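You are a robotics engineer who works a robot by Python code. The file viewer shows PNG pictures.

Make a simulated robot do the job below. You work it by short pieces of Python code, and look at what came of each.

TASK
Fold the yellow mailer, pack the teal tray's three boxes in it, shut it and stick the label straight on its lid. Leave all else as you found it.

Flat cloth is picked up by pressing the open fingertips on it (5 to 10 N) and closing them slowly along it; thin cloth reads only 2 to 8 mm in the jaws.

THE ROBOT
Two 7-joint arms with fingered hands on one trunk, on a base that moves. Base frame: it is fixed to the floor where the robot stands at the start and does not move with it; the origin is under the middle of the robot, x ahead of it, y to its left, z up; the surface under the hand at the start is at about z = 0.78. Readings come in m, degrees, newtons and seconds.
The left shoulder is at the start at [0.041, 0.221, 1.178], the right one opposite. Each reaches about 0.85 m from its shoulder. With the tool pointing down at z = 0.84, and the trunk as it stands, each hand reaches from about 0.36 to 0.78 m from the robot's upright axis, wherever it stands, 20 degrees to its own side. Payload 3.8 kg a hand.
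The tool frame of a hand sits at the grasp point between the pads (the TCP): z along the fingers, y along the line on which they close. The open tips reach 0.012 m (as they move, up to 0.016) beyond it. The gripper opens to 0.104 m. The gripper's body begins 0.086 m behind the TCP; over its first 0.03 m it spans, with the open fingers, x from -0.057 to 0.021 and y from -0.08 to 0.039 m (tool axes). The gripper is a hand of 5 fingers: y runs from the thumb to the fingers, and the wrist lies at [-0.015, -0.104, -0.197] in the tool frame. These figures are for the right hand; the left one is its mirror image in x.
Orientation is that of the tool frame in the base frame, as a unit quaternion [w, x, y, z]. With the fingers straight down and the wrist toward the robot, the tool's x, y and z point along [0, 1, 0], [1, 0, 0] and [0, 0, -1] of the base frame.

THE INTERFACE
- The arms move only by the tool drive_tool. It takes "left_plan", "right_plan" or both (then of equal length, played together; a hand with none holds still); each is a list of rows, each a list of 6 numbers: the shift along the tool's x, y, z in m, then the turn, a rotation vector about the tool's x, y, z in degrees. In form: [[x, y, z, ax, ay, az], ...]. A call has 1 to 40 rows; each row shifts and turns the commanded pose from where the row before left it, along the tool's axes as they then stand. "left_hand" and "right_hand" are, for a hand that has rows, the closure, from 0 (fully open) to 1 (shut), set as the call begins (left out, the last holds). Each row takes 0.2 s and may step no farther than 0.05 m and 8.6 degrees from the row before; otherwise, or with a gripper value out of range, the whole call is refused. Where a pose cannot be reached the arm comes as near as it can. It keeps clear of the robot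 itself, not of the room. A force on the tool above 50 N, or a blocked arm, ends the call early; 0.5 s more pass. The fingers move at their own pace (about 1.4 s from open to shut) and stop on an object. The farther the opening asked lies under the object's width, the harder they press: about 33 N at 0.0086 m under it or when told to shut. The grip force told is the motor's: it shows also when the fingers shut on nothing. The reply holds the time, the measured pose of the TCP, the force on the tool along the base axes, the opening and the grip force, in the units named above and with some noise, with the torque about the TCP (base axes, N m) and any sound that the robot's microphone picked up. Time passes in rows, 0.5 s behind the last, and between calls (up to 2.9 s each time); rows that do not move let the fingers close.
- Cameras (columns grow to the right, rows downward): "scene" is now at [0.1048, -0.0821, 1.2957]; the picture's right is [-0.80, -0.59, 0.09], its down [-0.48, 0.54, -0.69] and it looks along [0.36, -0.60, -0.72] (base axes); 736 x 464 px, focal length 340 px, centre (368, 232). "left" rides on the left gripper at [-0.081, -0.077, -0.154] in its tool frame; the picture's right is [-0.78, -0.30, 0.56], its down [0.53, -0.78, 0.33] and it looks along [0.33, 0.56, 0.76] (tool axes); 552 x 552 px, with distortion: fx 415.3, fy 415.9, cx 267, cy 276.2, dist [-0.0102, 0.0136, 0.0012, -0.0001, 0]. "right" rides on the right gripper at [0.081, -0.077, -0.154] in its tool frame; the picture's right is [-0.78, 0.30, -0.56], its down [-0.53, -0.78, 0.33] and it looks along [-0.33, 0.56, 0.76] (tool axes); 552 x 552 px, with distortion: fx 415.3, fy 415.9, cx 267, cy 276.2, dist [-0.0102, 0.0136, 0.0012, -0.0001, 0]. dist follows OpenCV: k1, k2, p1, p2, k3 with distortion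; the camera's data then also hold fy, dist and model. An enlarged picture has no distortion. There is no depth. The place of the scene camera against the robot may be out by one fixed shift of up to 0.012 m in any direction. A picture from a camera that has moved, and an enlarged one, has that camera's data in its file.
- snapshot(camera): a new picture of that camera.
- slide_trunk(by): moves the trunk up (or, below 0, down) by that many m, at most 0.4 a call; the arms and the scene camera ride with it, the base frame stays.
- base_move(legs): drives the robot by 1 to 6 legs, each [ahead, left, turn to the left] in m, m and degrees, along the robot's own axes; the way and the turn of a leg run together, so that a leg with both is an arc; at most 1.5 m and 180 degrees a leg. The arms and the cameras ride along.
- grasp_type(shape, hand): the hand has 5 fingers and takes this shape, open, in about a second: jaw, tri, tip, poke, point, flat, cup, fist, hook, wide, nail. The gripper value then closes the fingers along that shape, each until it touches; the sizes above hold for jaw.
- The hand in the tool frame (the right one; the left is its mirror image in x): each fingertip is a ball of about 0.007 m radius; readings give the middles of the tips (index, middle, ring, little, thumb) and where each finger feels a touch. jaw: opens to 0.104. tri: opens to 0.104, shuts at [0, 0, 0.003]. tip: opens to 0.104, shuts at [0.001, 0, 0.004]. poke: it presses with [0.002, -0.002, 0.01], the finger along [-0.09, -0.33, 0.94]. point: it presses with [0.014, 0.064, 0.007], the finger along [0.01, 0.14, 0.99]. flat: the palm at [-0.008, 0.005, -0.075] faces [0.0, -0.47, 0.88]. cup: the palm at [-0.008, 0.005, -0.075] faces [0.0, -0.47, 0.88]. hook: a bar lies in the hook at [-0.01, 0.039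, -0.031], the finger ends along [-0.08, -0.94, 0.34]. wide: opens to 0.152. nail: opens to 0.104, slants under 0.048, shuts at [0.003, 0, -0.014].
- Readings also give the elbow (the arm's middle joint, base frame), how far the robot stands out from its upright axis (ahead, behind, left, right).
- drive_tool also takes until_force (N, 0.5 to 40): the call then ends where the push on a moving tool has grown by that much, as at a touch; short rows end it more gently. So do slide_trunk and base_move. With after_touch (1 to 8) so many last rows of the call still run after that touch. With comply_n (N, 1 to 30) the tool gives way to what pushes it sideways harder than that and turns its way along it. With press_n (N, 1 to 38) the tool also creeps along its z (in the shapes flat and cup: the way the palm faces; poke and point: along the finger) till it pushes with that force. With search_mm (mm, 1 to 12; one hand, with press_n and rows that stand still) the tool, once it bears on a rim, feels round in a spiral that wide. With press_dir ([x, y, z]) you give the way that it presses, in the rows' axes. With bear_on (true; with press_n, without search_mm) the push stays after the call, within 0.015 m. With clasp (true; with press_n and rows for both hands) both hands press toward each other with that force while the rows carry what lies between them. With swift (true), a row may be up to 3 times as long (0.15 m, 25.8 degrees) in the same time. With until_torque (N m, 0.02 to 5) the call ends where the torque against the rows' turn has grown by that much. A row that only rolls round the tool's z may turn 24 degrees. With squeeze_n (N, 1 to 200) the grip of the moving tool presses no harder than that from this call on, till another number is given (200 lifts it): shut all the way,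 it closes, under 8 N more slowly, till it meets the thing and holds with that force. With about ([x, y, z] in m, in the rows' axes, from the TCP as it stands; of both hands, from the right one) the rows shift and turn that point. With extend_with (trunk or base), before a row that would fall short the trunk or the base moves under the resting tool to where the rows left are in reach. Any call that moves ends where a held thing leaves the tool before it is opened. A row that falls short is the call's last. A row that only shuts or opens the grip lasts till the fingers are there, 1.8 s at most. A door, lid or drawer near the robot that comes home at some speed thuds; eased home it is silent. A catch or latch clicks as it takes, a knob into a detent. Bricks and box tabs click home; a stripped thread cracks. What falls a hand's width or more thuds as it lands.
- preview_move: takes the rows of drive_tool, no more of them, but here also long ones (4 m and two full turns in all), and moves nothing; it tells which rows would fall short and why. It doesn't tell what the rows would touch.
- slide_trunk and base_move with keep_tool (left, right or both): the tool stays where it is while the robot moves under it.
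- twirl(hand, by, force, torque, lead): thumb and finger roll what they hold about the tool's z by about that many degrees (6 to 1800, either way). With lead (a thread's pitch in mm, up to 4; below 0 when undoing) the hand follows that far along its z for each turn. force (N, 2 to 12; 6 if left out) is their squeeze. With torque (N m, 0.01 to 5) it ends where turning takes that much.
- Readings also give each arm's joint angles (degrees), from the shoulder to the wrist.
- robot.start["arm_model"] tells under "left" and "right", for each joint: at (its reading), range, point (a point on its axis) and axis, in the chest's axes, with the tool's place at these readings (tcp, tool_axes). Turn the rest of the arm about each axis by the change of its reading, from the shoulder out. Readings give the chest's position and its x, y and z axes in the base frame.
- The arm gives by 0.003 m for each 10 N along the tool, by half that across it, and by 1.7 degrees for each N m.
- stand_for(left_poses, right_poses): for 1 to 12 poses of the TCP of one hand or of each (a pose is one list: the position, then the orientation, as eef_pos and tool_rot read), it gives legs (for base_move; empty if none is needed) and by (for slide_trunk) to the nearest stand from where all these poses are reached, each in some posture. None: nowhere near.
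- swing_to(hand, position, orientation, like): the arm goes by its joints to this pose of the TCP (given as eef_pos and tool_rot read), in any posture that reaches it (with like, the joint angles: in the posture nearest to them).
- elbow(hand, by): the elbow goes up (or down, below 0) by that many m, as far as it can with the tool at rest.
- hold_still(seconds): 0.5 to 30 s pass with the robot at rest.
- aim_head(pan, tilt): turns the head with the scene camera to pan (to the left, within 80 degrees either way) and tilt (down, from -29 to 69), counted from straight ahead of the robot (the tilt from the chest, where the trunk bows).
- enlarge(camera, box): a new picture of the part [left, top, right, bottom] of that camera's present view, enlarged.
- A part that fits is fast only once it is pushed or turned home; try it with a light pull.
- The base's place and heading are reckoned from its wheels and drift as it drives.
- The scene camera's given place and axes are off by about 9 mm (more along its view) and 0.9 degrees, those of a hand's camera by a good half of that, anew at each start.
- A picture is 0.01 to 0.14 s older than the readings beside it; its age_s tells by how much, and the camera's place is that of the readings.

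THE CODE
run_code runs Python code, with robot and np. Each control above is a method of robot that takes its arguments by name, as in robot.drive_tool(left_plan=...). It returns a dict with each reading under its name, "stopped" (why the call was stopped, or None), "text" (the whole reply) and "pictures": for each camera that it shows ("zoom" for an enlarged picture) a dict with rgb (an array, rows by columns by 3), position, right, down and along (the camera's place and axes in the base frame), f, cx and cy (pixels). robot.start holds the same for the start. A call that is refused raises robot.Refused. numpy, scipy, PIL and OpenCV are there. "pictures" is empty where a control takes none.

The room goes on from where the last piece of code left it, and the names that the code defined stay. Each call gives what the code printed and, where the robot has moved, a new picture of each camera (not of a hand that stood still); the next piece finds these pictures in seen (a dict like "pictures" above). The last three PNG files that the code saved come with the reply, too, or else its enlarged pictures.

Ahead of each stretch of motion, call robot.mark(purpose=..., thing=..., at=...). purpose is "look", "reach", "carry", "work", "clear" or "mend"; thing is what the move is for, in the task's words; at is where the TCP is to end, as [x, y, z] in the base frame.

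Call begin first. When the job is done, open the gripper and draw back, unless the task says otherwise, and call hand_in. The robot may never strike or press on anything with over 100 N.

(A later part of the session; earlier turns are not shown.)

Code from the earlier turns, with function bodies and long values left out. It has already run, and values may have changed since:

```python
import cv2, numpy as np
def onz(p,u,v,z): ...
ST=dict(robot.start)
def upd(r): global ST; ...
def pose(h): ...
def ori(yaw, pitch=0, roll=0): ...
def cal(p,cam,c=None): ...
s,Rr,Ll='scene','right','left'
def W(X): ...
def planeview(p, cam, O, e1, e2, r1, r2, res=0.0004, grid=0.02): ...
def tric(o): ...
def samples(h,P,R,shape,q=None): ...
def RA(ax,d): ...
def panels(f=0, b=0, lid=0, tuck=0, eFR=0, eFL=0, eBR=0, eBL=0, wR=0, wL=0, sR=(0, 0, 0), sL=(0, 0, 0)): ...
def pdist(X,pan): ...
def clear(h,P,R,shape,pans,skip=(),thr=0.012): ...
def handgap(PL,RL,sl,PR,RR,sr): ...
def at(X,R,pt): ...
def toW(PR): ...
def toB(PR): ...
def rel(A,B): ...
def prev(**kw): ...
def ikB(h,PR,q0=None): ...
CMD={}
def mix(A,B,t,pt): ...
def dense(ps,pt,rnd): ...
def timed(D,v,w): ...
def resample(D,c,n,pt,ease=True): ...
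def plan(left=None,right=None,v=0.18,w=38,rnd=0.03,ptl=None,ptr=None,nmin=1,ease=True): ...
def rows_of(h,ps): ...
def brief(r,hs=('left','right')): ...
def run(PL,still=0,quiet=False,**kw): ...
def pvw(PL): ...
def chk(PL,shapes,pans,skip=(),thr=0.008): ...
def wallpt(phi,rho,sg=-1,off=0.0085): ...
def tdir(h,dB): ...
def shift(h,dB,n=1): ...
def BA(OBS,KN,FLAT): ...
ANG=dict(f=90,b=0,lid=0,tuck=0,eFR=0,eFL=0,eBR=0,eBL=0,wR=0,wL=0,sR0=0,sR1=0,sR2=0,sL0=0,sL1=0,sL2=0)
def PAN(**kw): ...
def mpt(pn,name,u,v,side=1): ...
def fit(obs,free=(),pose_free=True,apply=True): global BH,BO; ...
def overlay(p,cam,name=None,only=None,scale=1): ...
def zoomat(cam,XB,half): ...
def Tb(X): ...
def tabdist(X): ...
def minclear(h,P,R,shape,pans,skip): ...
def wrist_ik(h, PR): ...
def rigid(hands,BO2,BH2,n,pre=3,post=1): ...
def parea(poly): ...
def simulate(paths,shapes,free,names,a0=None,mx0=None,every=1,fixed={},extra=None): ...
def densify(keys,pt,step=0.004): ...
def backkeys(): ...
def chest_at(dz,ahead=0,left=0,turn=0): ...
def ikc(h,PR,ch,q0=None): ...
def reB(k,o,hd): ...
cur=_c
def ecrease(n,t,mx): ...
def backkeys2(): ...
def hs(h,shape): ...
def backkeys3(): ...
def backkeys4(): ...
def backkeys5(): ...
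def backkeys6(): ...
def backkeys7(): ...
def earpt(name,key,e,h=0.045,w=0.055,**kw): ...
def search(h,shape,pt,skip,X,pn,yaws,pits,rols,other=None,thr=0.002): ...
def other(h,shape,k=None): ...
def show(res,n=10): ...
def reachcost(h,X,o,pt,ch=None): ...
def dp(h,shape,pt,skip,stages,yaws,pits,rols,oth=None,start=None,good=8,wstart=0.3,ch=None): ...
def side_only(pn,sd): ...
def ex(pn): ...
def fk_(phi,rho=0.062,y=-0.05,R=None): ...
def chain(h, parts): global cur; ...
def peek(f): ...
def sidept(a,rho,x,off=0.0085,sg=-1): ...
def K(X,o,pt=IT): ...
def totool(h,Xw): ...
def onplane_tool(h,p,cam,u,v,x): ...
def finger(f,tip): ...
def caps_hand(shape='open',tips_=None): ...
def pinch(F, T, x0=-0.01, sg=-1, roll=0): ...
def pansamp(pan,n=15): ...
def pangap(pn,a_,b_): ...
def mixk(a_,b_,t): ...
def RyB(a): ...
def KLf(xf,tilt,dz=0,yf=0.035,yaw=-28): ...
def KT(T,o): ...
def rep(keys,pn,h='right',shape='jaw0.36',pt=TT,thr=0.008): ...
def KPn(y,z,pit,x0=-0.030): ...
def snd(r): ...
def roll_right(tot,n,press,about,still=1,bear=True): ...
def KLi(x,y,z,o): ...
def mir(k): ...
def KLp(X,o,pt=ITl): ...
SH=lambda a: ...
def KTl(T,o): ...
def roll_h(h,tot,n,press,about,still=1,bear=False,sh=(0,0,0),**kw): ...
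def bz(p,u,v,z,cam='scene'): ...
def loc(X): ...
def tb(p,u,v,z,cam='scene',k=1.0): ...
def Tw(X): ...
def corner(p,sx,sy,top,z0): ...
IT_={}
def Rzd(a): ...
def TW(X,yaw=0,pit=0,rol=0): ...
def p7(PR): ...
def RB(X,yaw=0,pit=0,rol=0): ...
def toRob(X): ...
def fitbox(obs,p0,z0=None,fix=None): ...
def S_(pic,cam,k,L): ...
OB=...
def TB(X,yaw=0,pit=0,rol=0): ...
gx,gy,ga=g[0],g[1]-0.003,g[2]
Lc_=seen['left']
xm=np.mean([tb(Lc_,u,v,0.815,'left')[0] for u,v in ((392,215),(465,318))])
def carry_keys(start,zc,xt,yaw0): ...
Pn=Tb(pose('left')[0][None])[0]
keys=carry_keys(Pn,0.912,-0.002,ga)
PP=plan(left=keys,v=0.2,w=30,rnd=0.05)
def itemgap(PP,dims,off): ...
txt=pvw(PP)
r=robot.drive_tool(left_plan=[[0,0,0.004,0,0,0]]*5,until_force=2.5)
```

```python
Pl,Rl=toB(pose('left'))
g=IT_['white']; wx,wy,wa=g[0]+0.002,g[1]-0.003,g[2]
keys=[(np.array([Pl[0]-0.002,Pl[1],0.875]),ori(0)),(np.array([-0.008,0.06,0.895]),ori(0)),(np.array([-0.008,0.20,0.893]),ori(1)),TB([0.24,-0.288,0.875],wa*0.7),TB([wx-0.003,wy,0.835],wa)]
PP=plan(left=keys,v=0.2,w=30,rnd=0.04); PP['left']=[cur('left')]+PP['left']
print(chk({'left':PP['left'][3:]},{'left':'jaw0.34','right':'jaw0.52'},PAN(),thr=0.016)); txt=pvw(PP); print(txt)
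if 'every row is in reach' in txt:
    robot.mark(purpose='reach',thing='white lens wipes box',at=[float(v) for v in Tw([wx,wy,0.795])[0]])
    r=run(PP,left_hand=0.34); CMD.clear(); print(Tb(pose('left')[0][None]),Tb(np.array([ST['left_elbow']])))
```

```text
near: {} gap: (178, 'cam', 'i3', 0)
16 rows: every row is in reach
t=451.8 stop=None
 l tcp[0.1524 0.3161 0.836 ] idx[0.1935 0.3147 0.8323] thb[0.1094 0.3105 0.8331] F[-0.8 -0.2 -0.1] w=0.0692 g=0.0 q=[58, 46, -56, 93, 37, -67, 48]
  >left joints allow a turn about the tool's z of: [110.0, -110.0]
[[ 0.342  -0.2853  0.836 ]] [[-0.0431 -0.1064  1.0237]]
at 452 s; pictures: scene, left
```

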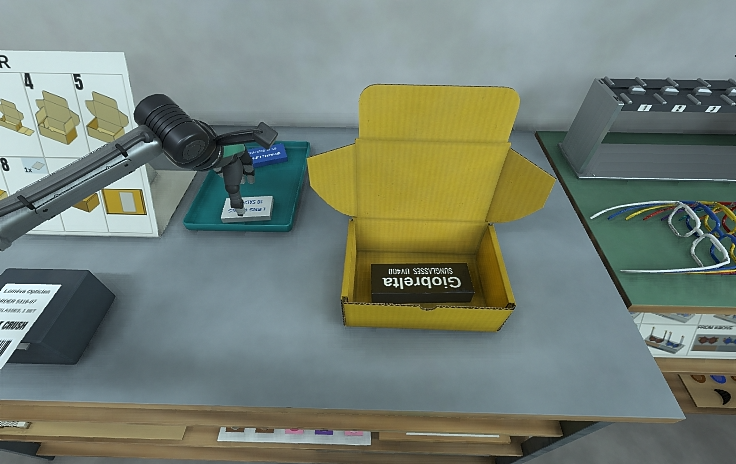

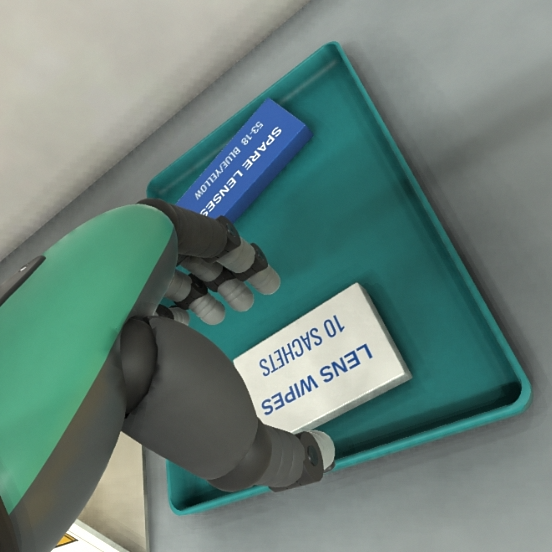

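```python
L4=seen['left']
ob=OB['white']+[(L4,Ll,358,282,1,-1,1),(L4,Ll,407,371,-1,-1,1),(L4,Ll,412,377,-1,-1,0),(L4,Ll,234,361,1,1,1)]
a_,e=fitbox([x for x in ob if x[1]=='left'],IT_['white']); print(np.round(a_,4),e)
a2_,e=fitbox(ob[-4:],IT_['white'],z0=0.7835,fix={3:0.09,4:0.0544,5:0.0135}); print(np.round(a2_,4),e)
print('rim',tb(L4,420,437,0.8013,'left'),tb(L4,340,460,0.8013,'left'))
```

```text
[ 0.3441 -0.281   7.226   0.0893  0.0535  0.0097  0.7917] 2.19
[ 0.3474 -0.2794  6.6961  0.09    0.0544  0.0135  0.7818] 1.17
rim [ 0.2969 -0.3235  0.8013] [ 0.2978 -0.2843  0.8013]
at 452 s; pictures: none, as the robot has not moved
```

```python
r=run(plan(left=[TB([0.3475,-0.283,0.815],6.5),TB([0.3475,-0.283,0.796],6.5)],v=0.06,rnd=0.01),left_hand=0.40); CMD.clear()
print(Tb(pose('left')[0][None]))
ok=all(t is None or t[2]>0.008 for t in ST['left_touch']) and abs(ST['left_ft_force'][2])<4
if ok:
    robot.mark(purpose='carry',thing='white lens wipes box',at=[float(v) for v in W(np.array([-0.002,0,0.826]))])
    r=robot.drive_tool(left_plan=[[0]*6]*4,left_hand=1.0,squeeze_n=8); upd(r); brief(r); print(ST['left_fingertips'])
```

```text
t=453.5 stop=None
 l tcp[0.1583 0.3191 0.7963] idx[0.1963 0.3173 0.7921] thb[0.1193 0.3134 0.7935] F[0.2 0.2 1.4] w=0.0624 g=0.2 q=[55, 43, -57, 87, 34, -63, 47]
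  >left_touch: [-, [0.0069, 0.038, 0.0116], -, -, -]
  >left joints allow a turn about the tool's z of: [90.0, -100.0]
[[ 0.3479 -0.2823  0.7963]]
t=455.0 stop=None
 l tcp[0.1586 0.3189 0.796 ] idx[0.1912 0.3165 0.7915] thb[0.1256 0.315  0.7934] F[ 1.1 -0.2  2.8] w=0.0502 g=7.5 q=[55, 43, -57, 87, 34, -63, 47]
 r tcp[-0.0105 -0.2558  1.1304] idx[ 0.0033 -0.2324  1.1451] thb[-0.0277 -0.2744  1.1089] F[ 0.4 -0.3  0.7] w=0.0495 g=0.0 q=[107, 108, -83, 117, -38, 48, 131]
  >left_mean force: [0.31, 0.19, 2.51]
  >left_touch: [[-0.0073, 0.028, 0.0054], [0.01, 0.0278, 0.0059], [0.0266, 0.025, -0.0003], -, [0.0003, -0.028, 0.0028]]
  >right_mean force: [0.05, 0.01, 0.02]
  >left joints allow a turn about the tool's z of: [90.0, -100.0]
[[-0.0067, 0.0321, 0.0044], [0.0108, 0.0323, 0.0043], [0.0273, 0.0324, 0.0], [0.0434, 0.0376, -0.0121], [0.0004, -0.0332, 0.0027]]
at 455 s; pictures: scene, left
```

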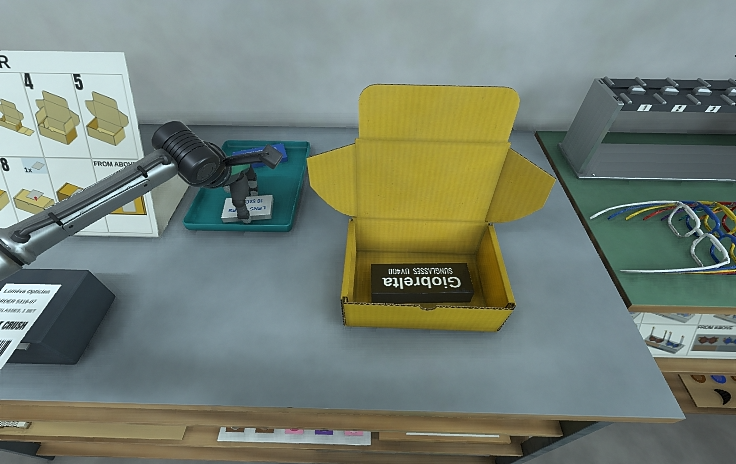

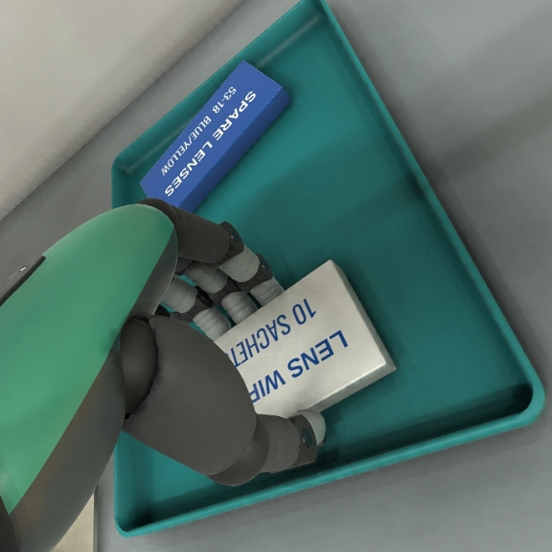

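```python
Pn=Tb(pose('left')[0][None])[0]
keys=[TB([Pn[0],Pn[1],0.84],6.5),TB([0.28,-0.288,0.885],4),(np.array([-0.002,0.25,0.897]),ori(1)),(np.array([-0.003,0.06,0.897]),ori(0)),(np.array([-0.003,-0.002,0.87]),ori(0)),(np.array([-0.003,-0.002,0.838]),ori(0))]
PP=plan(left=keys,v=0.18,w=30,rnd=0.035)
print(chk(PP,{'left':'jaw0.48','right':'jaw0.52'},PAN(),thr=0.016),itemgap(PP,(0.09,0.055,0.013),np.array([0.003,0,0.012]))); txt=pvw(PP); print(txt)
if 'every row is in reach' in txt:
    r=run(PP); CMD.clear()
    Pl,Rl=toB(pose('left')); d=Rl.T@(np.array([-0.003,-0.002,0.831])-Pl)
    if r['stopped'] is None:
        r=robot.drive_tool(left_plan=[[*map(float,d/2),0,0,0]]*2+[[0,0,0.004,0,0,0]]*4,until_force=2); upd(r); brief(r); CMD.clear()
```

```text
near: {} gap: (174, 'cam', 'i3', 14) (0.02315306623036678, 12)
17 rows: every row is in reach
t=458.8 stop=None
 l tcp[-0.0035 -0.0019  0.8358] idx[ 0.0286 -0.0086  0.8315] thb[-0.0372 -0.0021  0.8326] F[-0.3  0.1 -0.2] w=0.0495 g=7.8 q=[59, 12, -75, 104, 17, -96, 75]
  >left_touch: [[-0.0062, 0.0271, 0.0037], [0.0113, 0.026, 0.0046], [0.0266, 0.0254, -0.0002], -, [0.0002, -0.0283, 0.0037]]
  >left joints allow a turn about the tool's z of: [210.0, -100.0]
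t=460.4 stop=stopped in row 6 (left hand): the force on the tool changed by as much as was asked; the commanded pose now lies on the row's line, as far along as the tool got
 l tcp[-0.0019 -0.0017  0.825 ] idx[ 0.0292 -0.0075  0.8204] thb[-0.0356 -0.002   0.8219] F[-0.5 -0.4 -0.5] w=0.0493 g=7.6 q=[58, 12, -76, 103, 16, -94, 76]
 r tcp[-0.0101 -0.2557  1.1303] idx[ 0.0036 -0.2323  1.145 ] thb[-0.0273 -0.2743  1.1088] F[ 0.3  0.  -0.2] w=0.0495 g=0.0 q=[107, 108, -83, 117, -38, 48, 131]
  >left_touch: [[-0.0066, 0.0259, 0.004], [0.0124, 0.0263, 0.0038], [0.0267, 0.0263, 0.0003], -, [0.0001, -0.0282, 0.0026]]
  >left joints allow a turn about the tool's z of: [200.0, -110.0]
  >stopped in row 6 (left hand): the force on the tool changed by as much as was asked; the commanded pose now lies on the row's line, as far along as the tool got
at 460 s; pictures: scene, left
```

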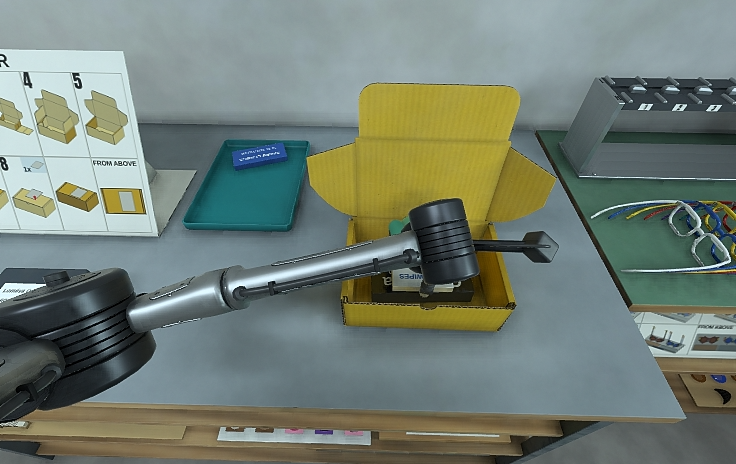

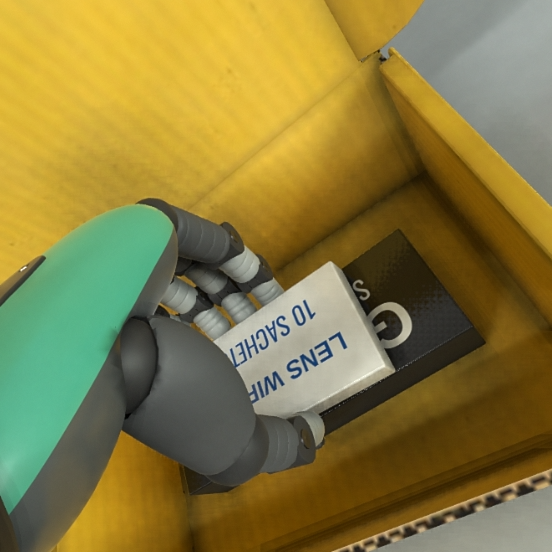

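```python
Pl,Rl=toB(pose('left'))
g=IT_['blue']; ba=20.0; ub=np.array([-np.sin(np.radians(ba)),np.cos(np.radians(ba))]); vb=np.array([np.cos(np.radians(ba)),np.sin(np.radians(ba))])
gb=np.array([g[0]+0.001,g[1]])+0.018*ub-0.002*vb; print(gb)
for dz in (-0.12,-0.14,-0.16): print(dz,[ikc('left',TB([*gb,z],ba),chest_at(dz),np.array([65,35,-50,50,40,-50,25.])) for z in (0.796,0.85)])
keys=[(np.array([Pl[0]-0.002,Pl[1],0.885]),ori(0)),(np.array([-0.008,0.07,0.91]),ori(0)),(np.array([-0.004,0.22,0.935]),ori(3)),TB([0.28,-0.275,0.96],10),TB([0.43,-0.255,0.975],17)]
PP=plan(left=keys,v=0.21,w=30,rnd=0.04); PP['left']=[cur('left')]+PP['left']
print(chk({'left':PP['left'][3:]},{'left':'jaw0.36','right':'jaw0.52'},PAN(),thr=0.016)); txt=pvw(PP); print(txt)
if 'every row is in reach' in txt:
    robot.mark(purpose='reach',thing='blue spare lenses box',at=[float(v) for v in Tw([*gb,0.796])[0]])
    r=run(PP,left_hand=0.36); CMD.clear(); print(Tb(pose('left')[0][None]),Tb(np.array([ST['left_elbow']])),ST['chest position'])
```

```text
[ 0.504  -0.2473]
-0.12 [(array([ 85.,  21., -51.,  43.,  33., -65.,  37.]), np.float64(0.0)), (array([ 89.,  22., -51.,  45.,  35., -71.,  35.]), np.float64(0.0))]
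-0.14 [(array([ 86.,  23., -51.,  47.,  34., -69.,  37.]), np.float64(0.0)), (array([ 91.,  23., -50.,  48.,  35., -74.,  35.]), np.float64(0.0))]
-0.16 [(array([ 88.,  24., -50.,  51.,  34., -72.,  37.]), np.float64(0.0)), (array([ 94.,  24., -49.,  51.,  35., -77.,  36.]), np.float64(0.0))]
near: {} gap: (182, 'cam', 'i3', 0)
17 rows: every row is in reach
t=465.2 stop=None
 l tcp[0.2429 0.3469 0.9765] idx[0.2834 0.3535 0.973 ] thb[0.2028 0.3342 0.9738] F[-0.2 -0.5  1. ] w=0.0674 g=0.0 q=[77, 31, -49, 68, 37, -80, 39]
  >left joints allow a turn about the tool's z of: [70.0, -60.0]
[[ 0.433  -0.2556  0.9765]] [[ 0.03   -0.1673  1.0794]] [0.1049, -0.3366, 1.1581]
at 465 s; pictures: scene, left
```

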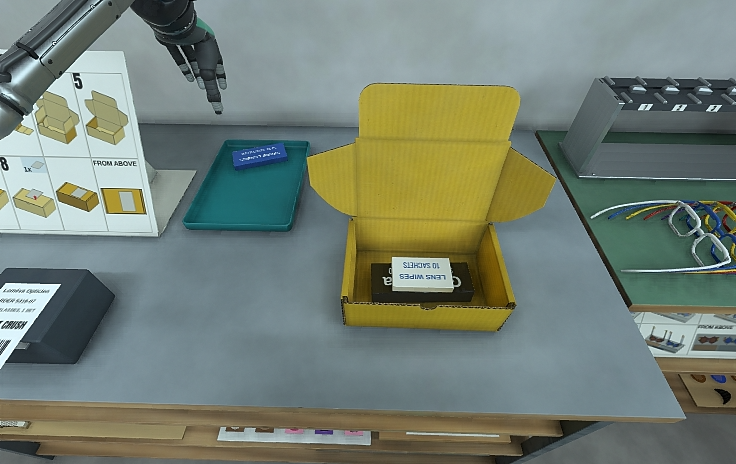

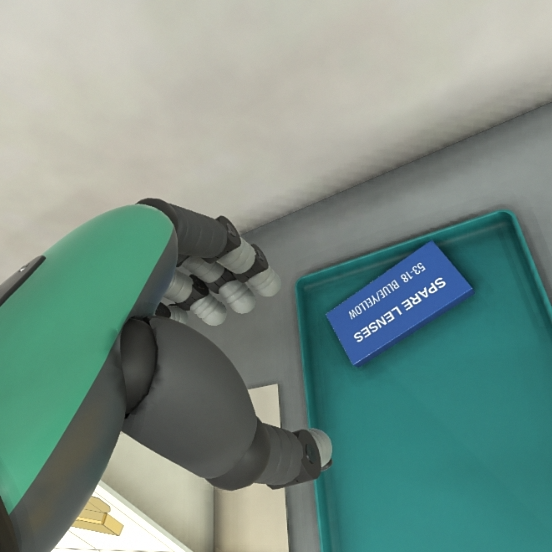

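```python
L5=seen['left']
r=robot.slide_trunk(by=-0.08); upd(r); CMD.clear(); brief(r); print(Tb(pose('left')[0][None]),Tb(np.array([ST['left_elbow']])),ST['chest position'])
PP=plan(left=[TB([gb[0]-0.003,gb[1],0.838],ba)],v=0.12); txt=pvw({'left':PP['left']+[TW([*gb,0.795],ba)]}); print(txt)
if 'every row is in reach' in txt:
    r=run(PP); CMD.clear(); print(Tb(pose('left')[0][None]),Tb(np.array([ST['left_elbow']])))
```

```text
t=466.8 stop=None
 l tcp[0.2423 0.3468 0.8988] idx[0.2828 0.3533 0.8953] thb[0.2021 0.334  0.8961] F[-0.3 -0.2  0.7] w=0.0674 g=0.1 q=[71, 25, -26, 78, 22, -91, 31]
 r tcp[-0.0111 -0.2554  1.0526] idx[ 0.0025 -0.232   1.0673] thb[-0.0283 -0.2741  1.0311] F[-0.3 -0.8 -0.2] w=0.0495 g=0.0 q=[67, 124, -51, 121, -2, 43, 104]
[[ 0.4323 -0.2558  0.8988]] [[ 0.0484 -0.1878  0.9387]] [0.1337, -0.3463, 1.0727]
7 rows: every row is in reach
t=468.4 stop=None
 l tcp[0.3119 0.3579 0.8354] idx[0.3519 0.3668 0.8317] thb[0.2726 0.3429 0.8329] F[-0.3 -0.3  0.1] w=0.0674 g=0.0 q=[79, 16, -30, 48, 17, -74, 30]
  >left joints allow a turn about the tool's z of: [50.0, -30.0]
[[ 0.5021 -0.2455  0.8354]] [[ 0.0785 -0.2328  0.9636]]
at 468 s; pictures: scene, right, left
```

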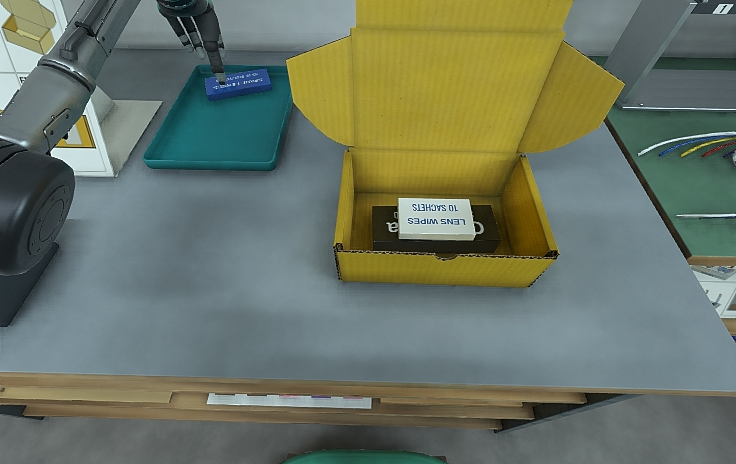

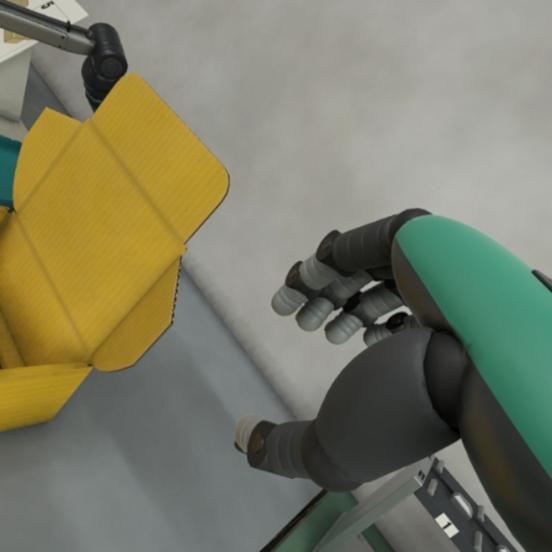

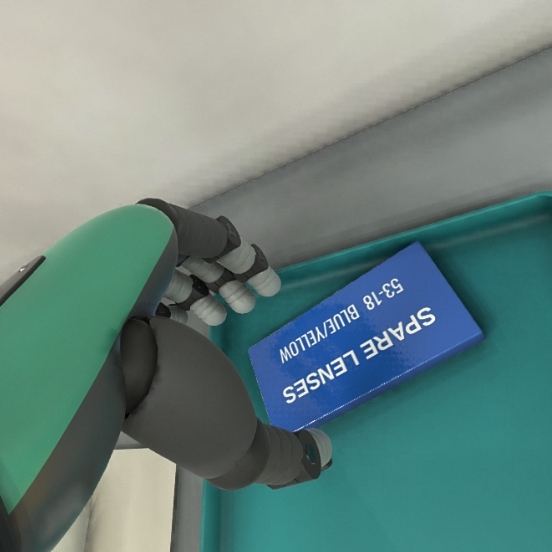

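```python
p=robot.snapshot(camera='left'); 
from PIL import Image
Image.fromarray(p['pictures']['left']['rgb']).save('l.png')
p2=robot.snapshot(camera='scene'); Image.fromarray(p2['pictures']['scene']['rgb']).save('s.png')
print(gb,ba)
```

```text
[ 0.504  -0.2473] 20.0
at 468 s; pictures: l.png, s.png
```

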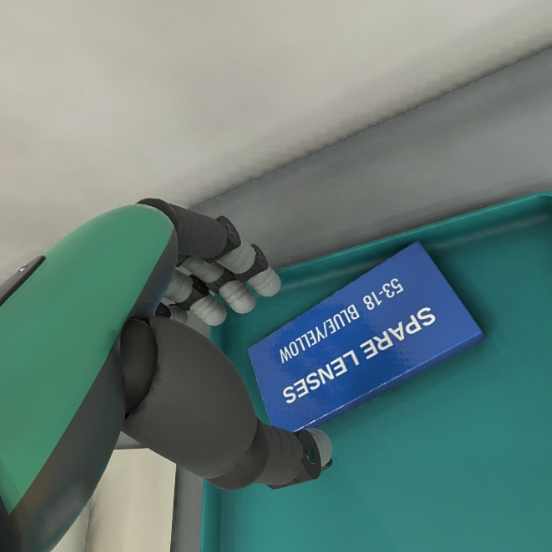

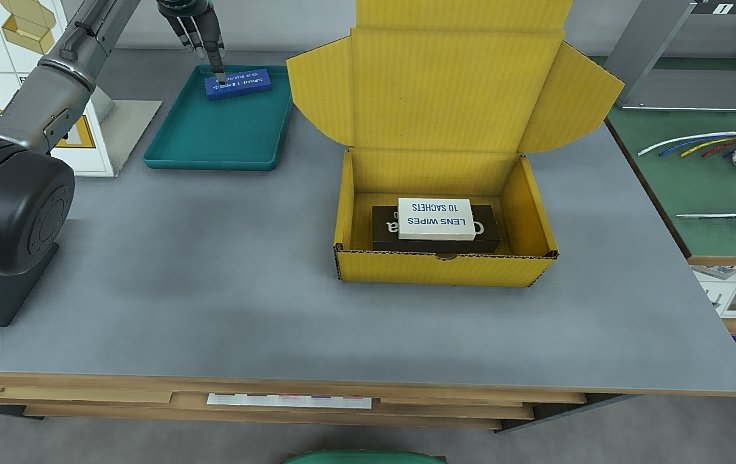

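```python
pic=p['pictures']['left']
for uv in [(417,241),(482,333),(248,349)]:
    print(uv,tb(pic,*uv,0.797,Ll))
print(Tb(pose('left')[0][None]))
P,R=TW([gb[0],gb[1],0.7965],ba)
for sh in ['jaw0.36','jaw0.40']:
    try:
        x_,r_,n_=hs('left',sh)
        X=Tb(P+x_@R.T)
        low=X[:,2]-r_<0.803
        print(sh,[(n,x.round(4).tolist(),round(r,4)) for n,x,r in zip(np.array(n_)[low],X[low],r_[low])])
    except Exception as e: print(e)
print(ST['left_fingertips'], ST['left_gripper_width'])
```

```text
(417, 241) [ 0.5585 -0.3092  0.797 ]
(482, 333) [ 0.5066 -0.3288  0.797 ]
(248, 349) [ 0.519 -0.202  0.797]
[[ 0.5021 -0.2455  0.8354]]
jaw0.36 [(np.str_('i3'), [0.5433, -0.2394, 0.7931], np.float64(0.0072)), (np.str_('i3'), [0.5452, -0.2387, 0.7985], np.float64(0.0072)), (np.str_('i3'), [0.5471, -0.2381, 0.8039], np.float64(0.0072)), (np.str_('i3'), [0.549, -0.2374, 0.8093], np.float64(0.0072)), (np.str_('i2'), [0.549, -0.2374, 0.8093], np.float64(0.0095)), (np.str_('i2'), [0.549, -0.2374, 0.8093], np.float64(0.0095)), (np.str_('i2'), [0.549, -0.2374, 0.8093], np.float64(0.0085)), (np.str_('m3'), [0.5381, -0.2232, 0.7925], np.float64(0.0072)), (np.str_('m3'), [0.5413, -0.2221, 0.7969], np.float64(0.0072)), (np.str_('m3'), [0.5445, -0.2209, 0.8014], np.float64(0.0072)), (np.str_('m3'), [0.5477, -0.2197, 0.8058], np.float64(0.0072)), (np.str_('m2'), [0.5477, -0.2197, 0.8058], np.float64(0.0095)), (np.str_('m2'), [0.5477, -0.2197, 0.8058], np.float64(0.0095)), (np.str_('m2'), [0.5477, -0.2197, 0.8058], np.float64(0.0085)), (np.str_('r3'), [0.5333, -0.2069, 0.7965], np.float64(0.0072)), (np.str_('r3'), [0.5356, -0.2061, 0.8015], np.float64(0.0072)), (np.str_('r3'), [0.5379, -0.2052, 0.8066], np.float64(0.0072)), (np.str_('r2'), [0.5402, -0.2044, 0.8116], np.float64(0.0095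)), (np.str_('r2'), [0.5402, -0.2044, 0.8116], np.float64(0.0095)), (np.str_('t3'), [0.4653, -0.2615, 0.7945], np.float64(0.008)), (np.str_('t3'), [0.4651, -0.2615, 0.801], np.float64(0.008)), (np.str_('t3'), [0.4649, -0.2616, 0.8075], np.float64(0.008))]
jaw0.40 [(np.str_('i3'), [0.5414, -0.2401, 0.7931], np.float64(0.0072)), (np.str_('i3'), [0.5435, -0.2394, 0.7984], np.float64(0.0072)), (np.str_('i3'), [0.5456, -0.2386, 0.8037], np.float64(0.0072)), (np.str_('i3'), [0.5476, -0.2379, 0.809], np.float64(0.0072)), (np.str_('i2'), [0.5476, -0.2379, 0.809], np.float64(0.0095)), (np.str_('i2'), [0.5476, -0.2379, 0.809], np.float64(0.0095)), (np.str_('i2'), [0.5476, -0.2379, 0.809], np.float64(0.0085)), (np.str_('m3'), [0.5362, -0.2239, 0.7925], np.float64(0.0072)), (np.str_('m3'), [0.5395, -0.2227, 0.7968], np.float64(0.0072)), (np.str_('m3'), [0.5429, -0.2215, 0.8012], np.float64(0.0072)), (np.str_('m3'), [0.5462, -0.2203, 0.8055], np.float64(0.0072)), (np.str_('m2'), [0.5462, -0.2203, 0.8055], np.float64(0.0095)), (np.str_('m2'), [0.5462, -0.2203, 0.8055], np.float64(0.0095)), (np.str_('m2'), [0.5462, -0.2203, 0.8055], np.float64(0.0085)), (np.str_('m2'), [0.5474, -0.2199, 0.8111], np.float64(0.0085)), (np.str_('r3'), [0.5313, -0.2076, 0.7965], np.float64(0.0072)), (np.str_('r3'), [0.5338, -0.2067, 0.8014], np.float64(0.0072)), (np.str_('r3'), [0.5363, -0.2058, 0.8064], np.float64(0.0072)), (np.str_('r2'), [0.5388, -0.2049, 0.8113], np.float64(0.0095)), (np.str_('r2'), [0.5388, -0.2049, 0.8113], np.float64(0.0095)), (np.str_('r2'), [0.5388, -0.2049, 0.8113], np.float64(0.0085)), (np.str_('t3'), [0.4672, -0.2607, 0.7945], np.float64(0.008)), (np.str_('t3'), [0.4668, -0.2609, 0.801], np.float64(0.008)), (np.str_('t3'), [0.4664, -0.261, 0.8074], np.float64(0.008))]
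[[-0.0058, 0.0406, 0.0037], [0.0104, 0.0393, 0.0046], [0.0275, 0.0417, 0.0001], [0.0421, 0.0429, -0.0127], [-0.0002, -0.0421, 0.0025]] 0.0674
at 468 s; pictures: none, as the robot has not moved
```

```python
CMD.clear()
gb=np.array([0.505,-0.247])
k=TB([gb[0],gb[1],0.7965],ba)
robot.mark(purpose='reach',thing='blue box',at=toW(k)[0].tolist())
PL=plan(left=[TB([gb[0],gb[1],0.825],ba),k],v=0.08,rnd=0.005)
r=run(PL,until_force=3)
print(Tb(pose('left')[0][None]))
if not r['stopped']:
    r=upd(robot.drive_tool(left_plan=[[0]*6],left_hand=1.0,squeeze_n=8)); brief(r,['left'])
```

```text
t=470.3 stop=None
 l tcp[0.3138 0.3565 0.7967] idx[0.3538 0.3658 0.7928] thb[0.2747 0.3411 0.7944] F[-0.7 -0.3  0.2] w=0.0674 g=0.0 q=[77, 15, -30, 45, 16, -69, 31]
  >left_touch: [-, [0.0087, 0.0408, 0.0121], -, -, -]
  >left joints allow a turn about the tool's z of: [40.0, -30.0]
[[ 0.504  -0.247   0.7967]]
t=471.8 stop=None
 l tcp[0.3139 0.3563 0.7967] idx[0.345  0.3623 0.7925] thb[0.2822 0.3429 0.7938] F[0.6 0.8 1.1] w=0.0494 g=8.3 q=[77, 15, -30, 45, 16, -69, 31]
  >left_mean force: [0.28, 0.09, 1.12]
  >left_touch: [[-0.0066, 0.0272, 0.0045], [0.0099, 0.0272, 0.0071], [0.0272, 0.024, -0.0001], -, [0.0, -0.0299, 0.0027]]
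  >right_mean force: [0.1, -0.03, -0.08]
  >left joints allow a turn about the tool's z of: [40.0, -30.0]
at 472 s; pictures: scene, left
```

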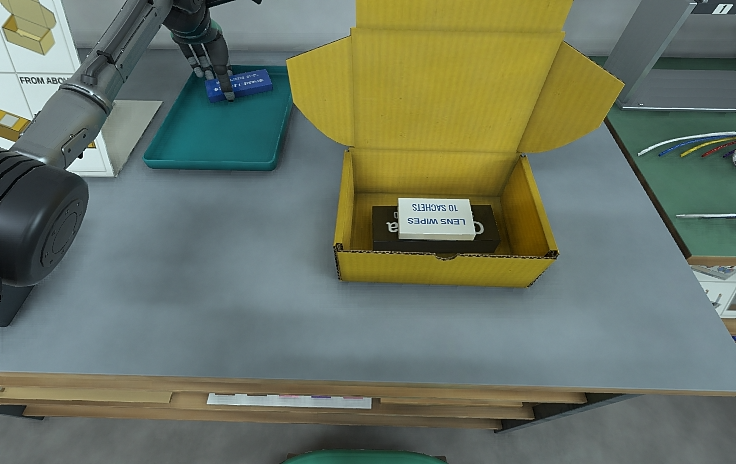

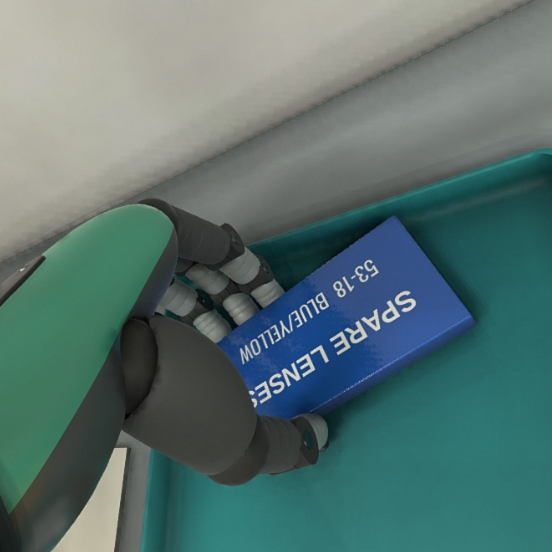

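```python
k=TB([gb[0],gb[1],0.877],ba)
robot.mark(purpose='carry',thing='blue box',at=W(np.array([-0.003,0.018,0.837])).tolist())
r=upd(robot.slide_trunk(by=0.08)); CMD.clear(); brief(r)
print(Tb(pose('left')[0][None]), ST['chest'] if 'chest' in ST else [k for k in ST if 'chest' in k])
```

```text
t=473.1 stop=None
 l tcp[0.3134 0.3539 0.8552] idx[0.3444 0.3598 0.8509] thb[0.2816 0.3405 0.8524] F[-0.2 -0.5 -0.3] w=0.0489 g=8.0 q=[82, 8, -31, 21, 16, -58, 27]
 r tcp[-0.009  -0.2562  1.11  ] idx[ 0.0047 -0.2328  1.1247] thb[-0.0262 -0.2749  1.0885] F[-0.2  0.   0.9] w=0.0495 g=0.1 q=[59, 119, -48, 118, -4, 41, 105]
  >left_touch: [[-0.0058, 0.0269, 0.004], [0.0108, 0.0246, 0.0039], [0.0279, 0.0235, -0.0005], -, [-0.0001, -0.0309, 0.0028]]
  >left hand out of reach, approached as far as the arm can: row 1
[[ 0.5035 -0.2496  0.8552]] ['chest position', 'chest axes']
at 473 s; pictures: scene, right, left
```

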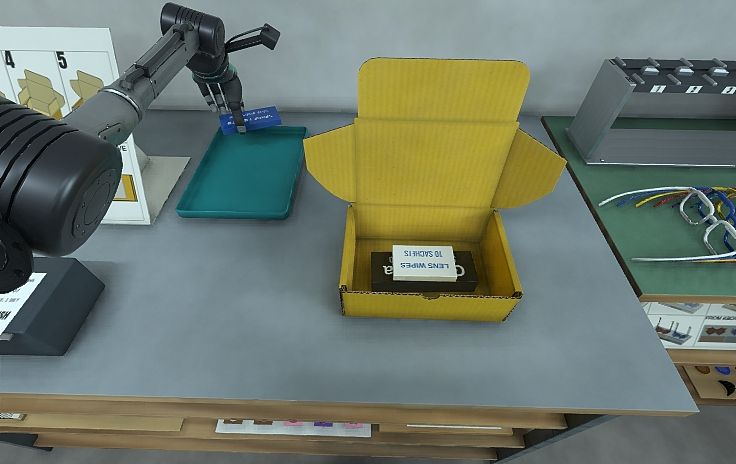

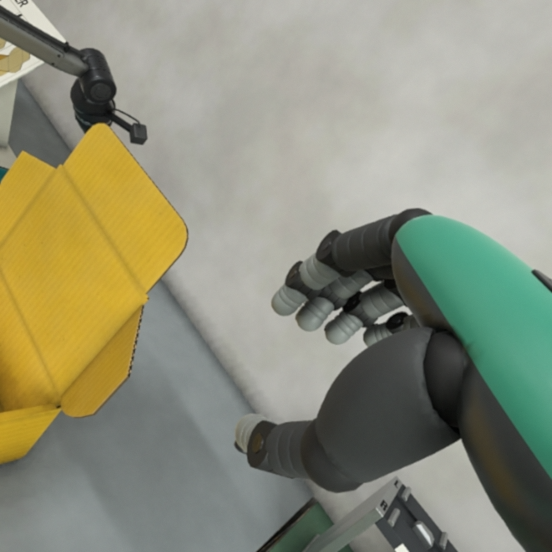

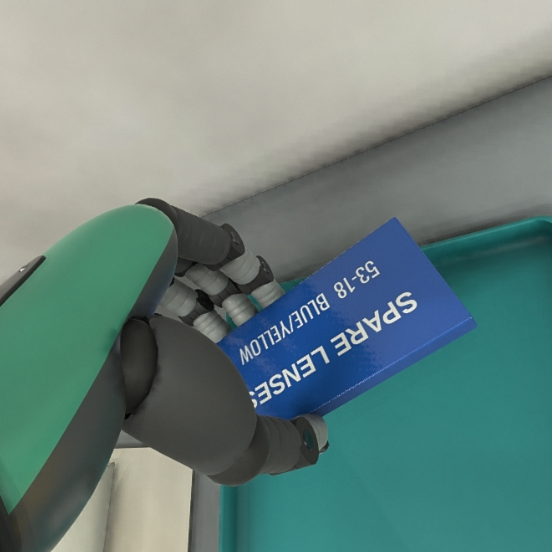

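```python
print(ST['chest position'], ST['chest axes'])
# blue pose in tool frame from left picture (top face at tool z≈-0.0003)
pic=seen['left']; P,R=pose('left')
for uv in [(395,216),(476,322)]:
    X=onz(cal(pic,Ll),uv[0],uv[1],P[2]+0.0003); print(uv,((X-P)@R).round(4))
keys=[TB([0.40,-0.262,0.885],15),TB([0.28,-0.288,0.90],8),(np.array([-0.002,0.25,0.91]),ori(0)),(np.array([-0.003,0.08,0.905]),ori(0)),(np.array([-0.003,0.018,0.87]),ori(0))]
PP=plan(left=keys,v=0.2,rnd=0.04)
print(len(PP['left']),pvw(PP))
print(chk(PP,{'left':'jaw0.52','right':'jaw0.52'},PAN(),thr=0.02))
print(itemgap(PP,(0.115,0.056,-0.012),np.array([0,0,0.])) , itemgap(PP,(0.115,0.056,-0.012),np.array([-0.018,0,0.])))
```

```text
[0.1111, -0.3389, 1.1388] [[0.9292, -0.3339, -0.1582], [0.3383, 0.9411, 0.0004], [0.1487, -0.0538, 0.9874]]
(395, 216) [-0.0748  0.0286 -0.0005]
(476, 322) [-0.0777 -0.0282 -0.0001]
17 17 rows: every row is in reach
near: {} gap: (173, 'cam', 'i3', 16)
(0.018561746023638335, 15) (0.02207064834611383, 14)
at 473 s; pictures: scene
```

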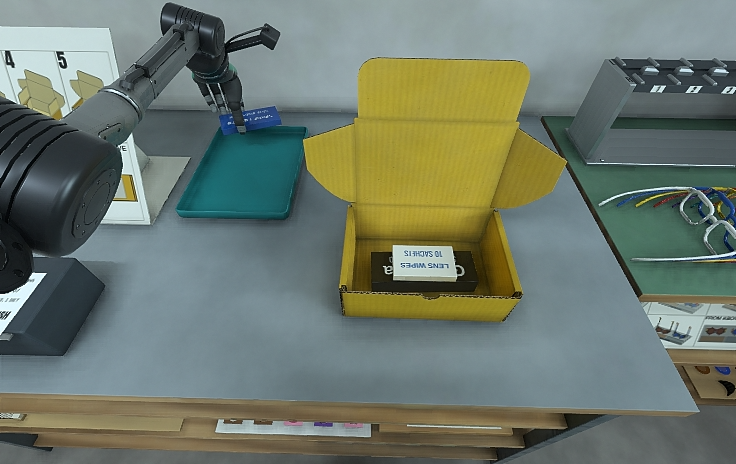

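```python
keys=[TB([0.40,-0.262,0.885],15),TB([0.28,-0.288,0.90],8),(np.array([-0.002,0.25,0.91]),ori(0)),(np.array([-0.003,0.08,0.905]),ori(-2)),(np.array([-0.003,0.018,0.86]),ori(-2))]
PP=plan(left=keys,v=0.2,rnd=0.04)
print(chk(PP,{'left':'jaw0.52','right':'jaw0.52'},PAN(),thr=0.02), itemgap(PP,(0.115,0.056,-0.012),np.array([-0.018,0,0.])))
robot.mark(purpose='carry',thing='blue box',at=W(np.array([-0.003,0.018,0.837])).tolist())
r=run(PP)
```

```text
near: {'l:m1-lid': (19, 16)} gap: (181, 'cam', 'i3', 16) (0.01832679535523904, 14)
t=476.9 stop=None
 l tcp[-0.0043  0.0206  0.8601] idx[0.0254 0.0138 0.8558] thb[-0.0386  0.0221  0.8571] F[ 0.4 -0.3 -0.5] w=0.0487 g=7.9 q=[51, 11, -61, 112, 10, -103, 61]
  >left_touch: [[-0.0058, 0.0254, 0.0039], [0.0101, 0.0252, 0.0038], [0.0279, 0.0249, -0.0002], -, [0.0001, -0.0304, 0.0028]]
  >left joints allow a turn about the tool's z of: [230.0, -20.0]
at 477 s; pictures: scene, left
```

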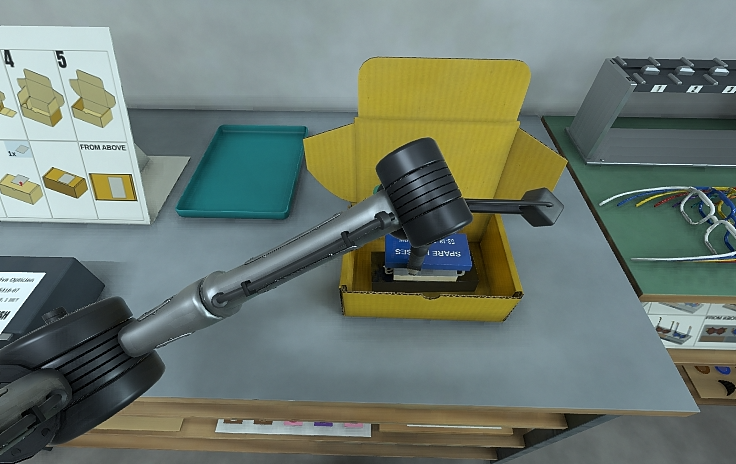

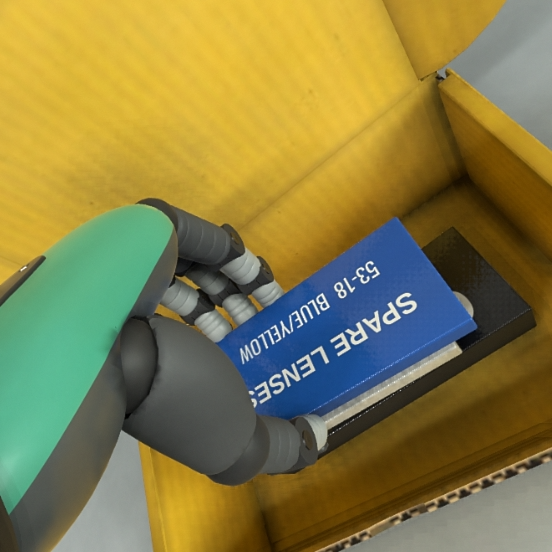

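```python
CMD.clear()
PP=plan(left=[(np.array([-0.003,0.018,0.835]),ori(-2))],v=0.05)
r=run(PP,until_force=2)
P,R=toB(pose('left'))
if P[2]<0.841:
    robot.mark(purpose='clear',thing='blue box',at=W(np.array([-0.003,0.018,0.90])).tolist())
    r=upd(robot.drive_tool(left_plan=[[0]*6],left_hand=0.36)); brief(r,['left'])
```

```text
t=478.8 stop=stopped in row 5 (left hand): the force on the tool changed by as much as was asked; the commanded pose now lies on the row's line, as far along as the tool got
 l tcp[-0.0043  0.0177  0.8387] idx[0.0254 0.0109 0.8344] thb[-0.0385  0.0192  0.8357] F[-0.  -0.2  1.3] w=0.0486 g=8.1 q=[49, 11, -63, 111, 9, -100, 62]
  >left_touch: [[-0.0055, 0.0259, 0.0039], [0.0112, 0.0252, 0.0036], [0.0276, 0.0252, 0.0016], -, [0.0, -0.0293, 0.0028]]
  >left joints allow a turn about the tool's z of: [230.0, -20.0]
  >stopped in row 5 (left hand): the force on the tool changed by as much as was asked; the commanded pose now lies on the row's line, as far along as the tool got
t=480.3 stop=None
 l tcp[-0.0043  0.0178  0.8382] idx[0.0352 0.0106 0.8348] thb[-0.0468  0.0187  0.8353] F[-0.2 -0.1  0.9] w=0.0689 g=0.1 q=[49, 11, -63, 111, 9, -100, 62]
  >left_mean force: [0.03, -0.02, 0.32]
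  >right_mean force: [-0.12, -0.18, 0.21]
  >left joints allow a turn about the tool's z of: [230.0, -20.0]
at 480 s; pictures: scene, left
```

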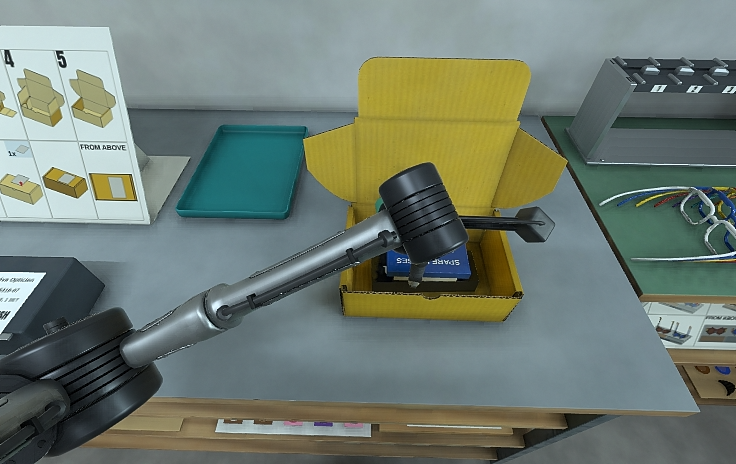

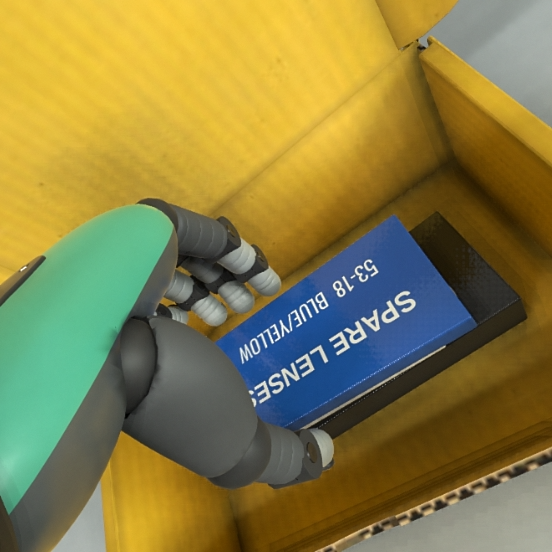

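```python
print(ANG)
z=robot.enlarge(camera='scene',box=[0,20,170,230])
```

```text
{'f': 85.6691163845663, 'b': 85.72941708635096, 'lid': -1.4324141035744722, 'tuck': 0, 'eFR': 90, 'eFL': 90, 'eBR': 90, 'eBL': 90, 'wR': 33.50928942618307, 'wL': 2.705272068490276, 'sR0': 90, 'sR1': 90, 'sR2': 90, 'sL0': 90, 'sL1': 90, 'sL2': 90}
at 480 s; pictures: 542_zoom.png
```

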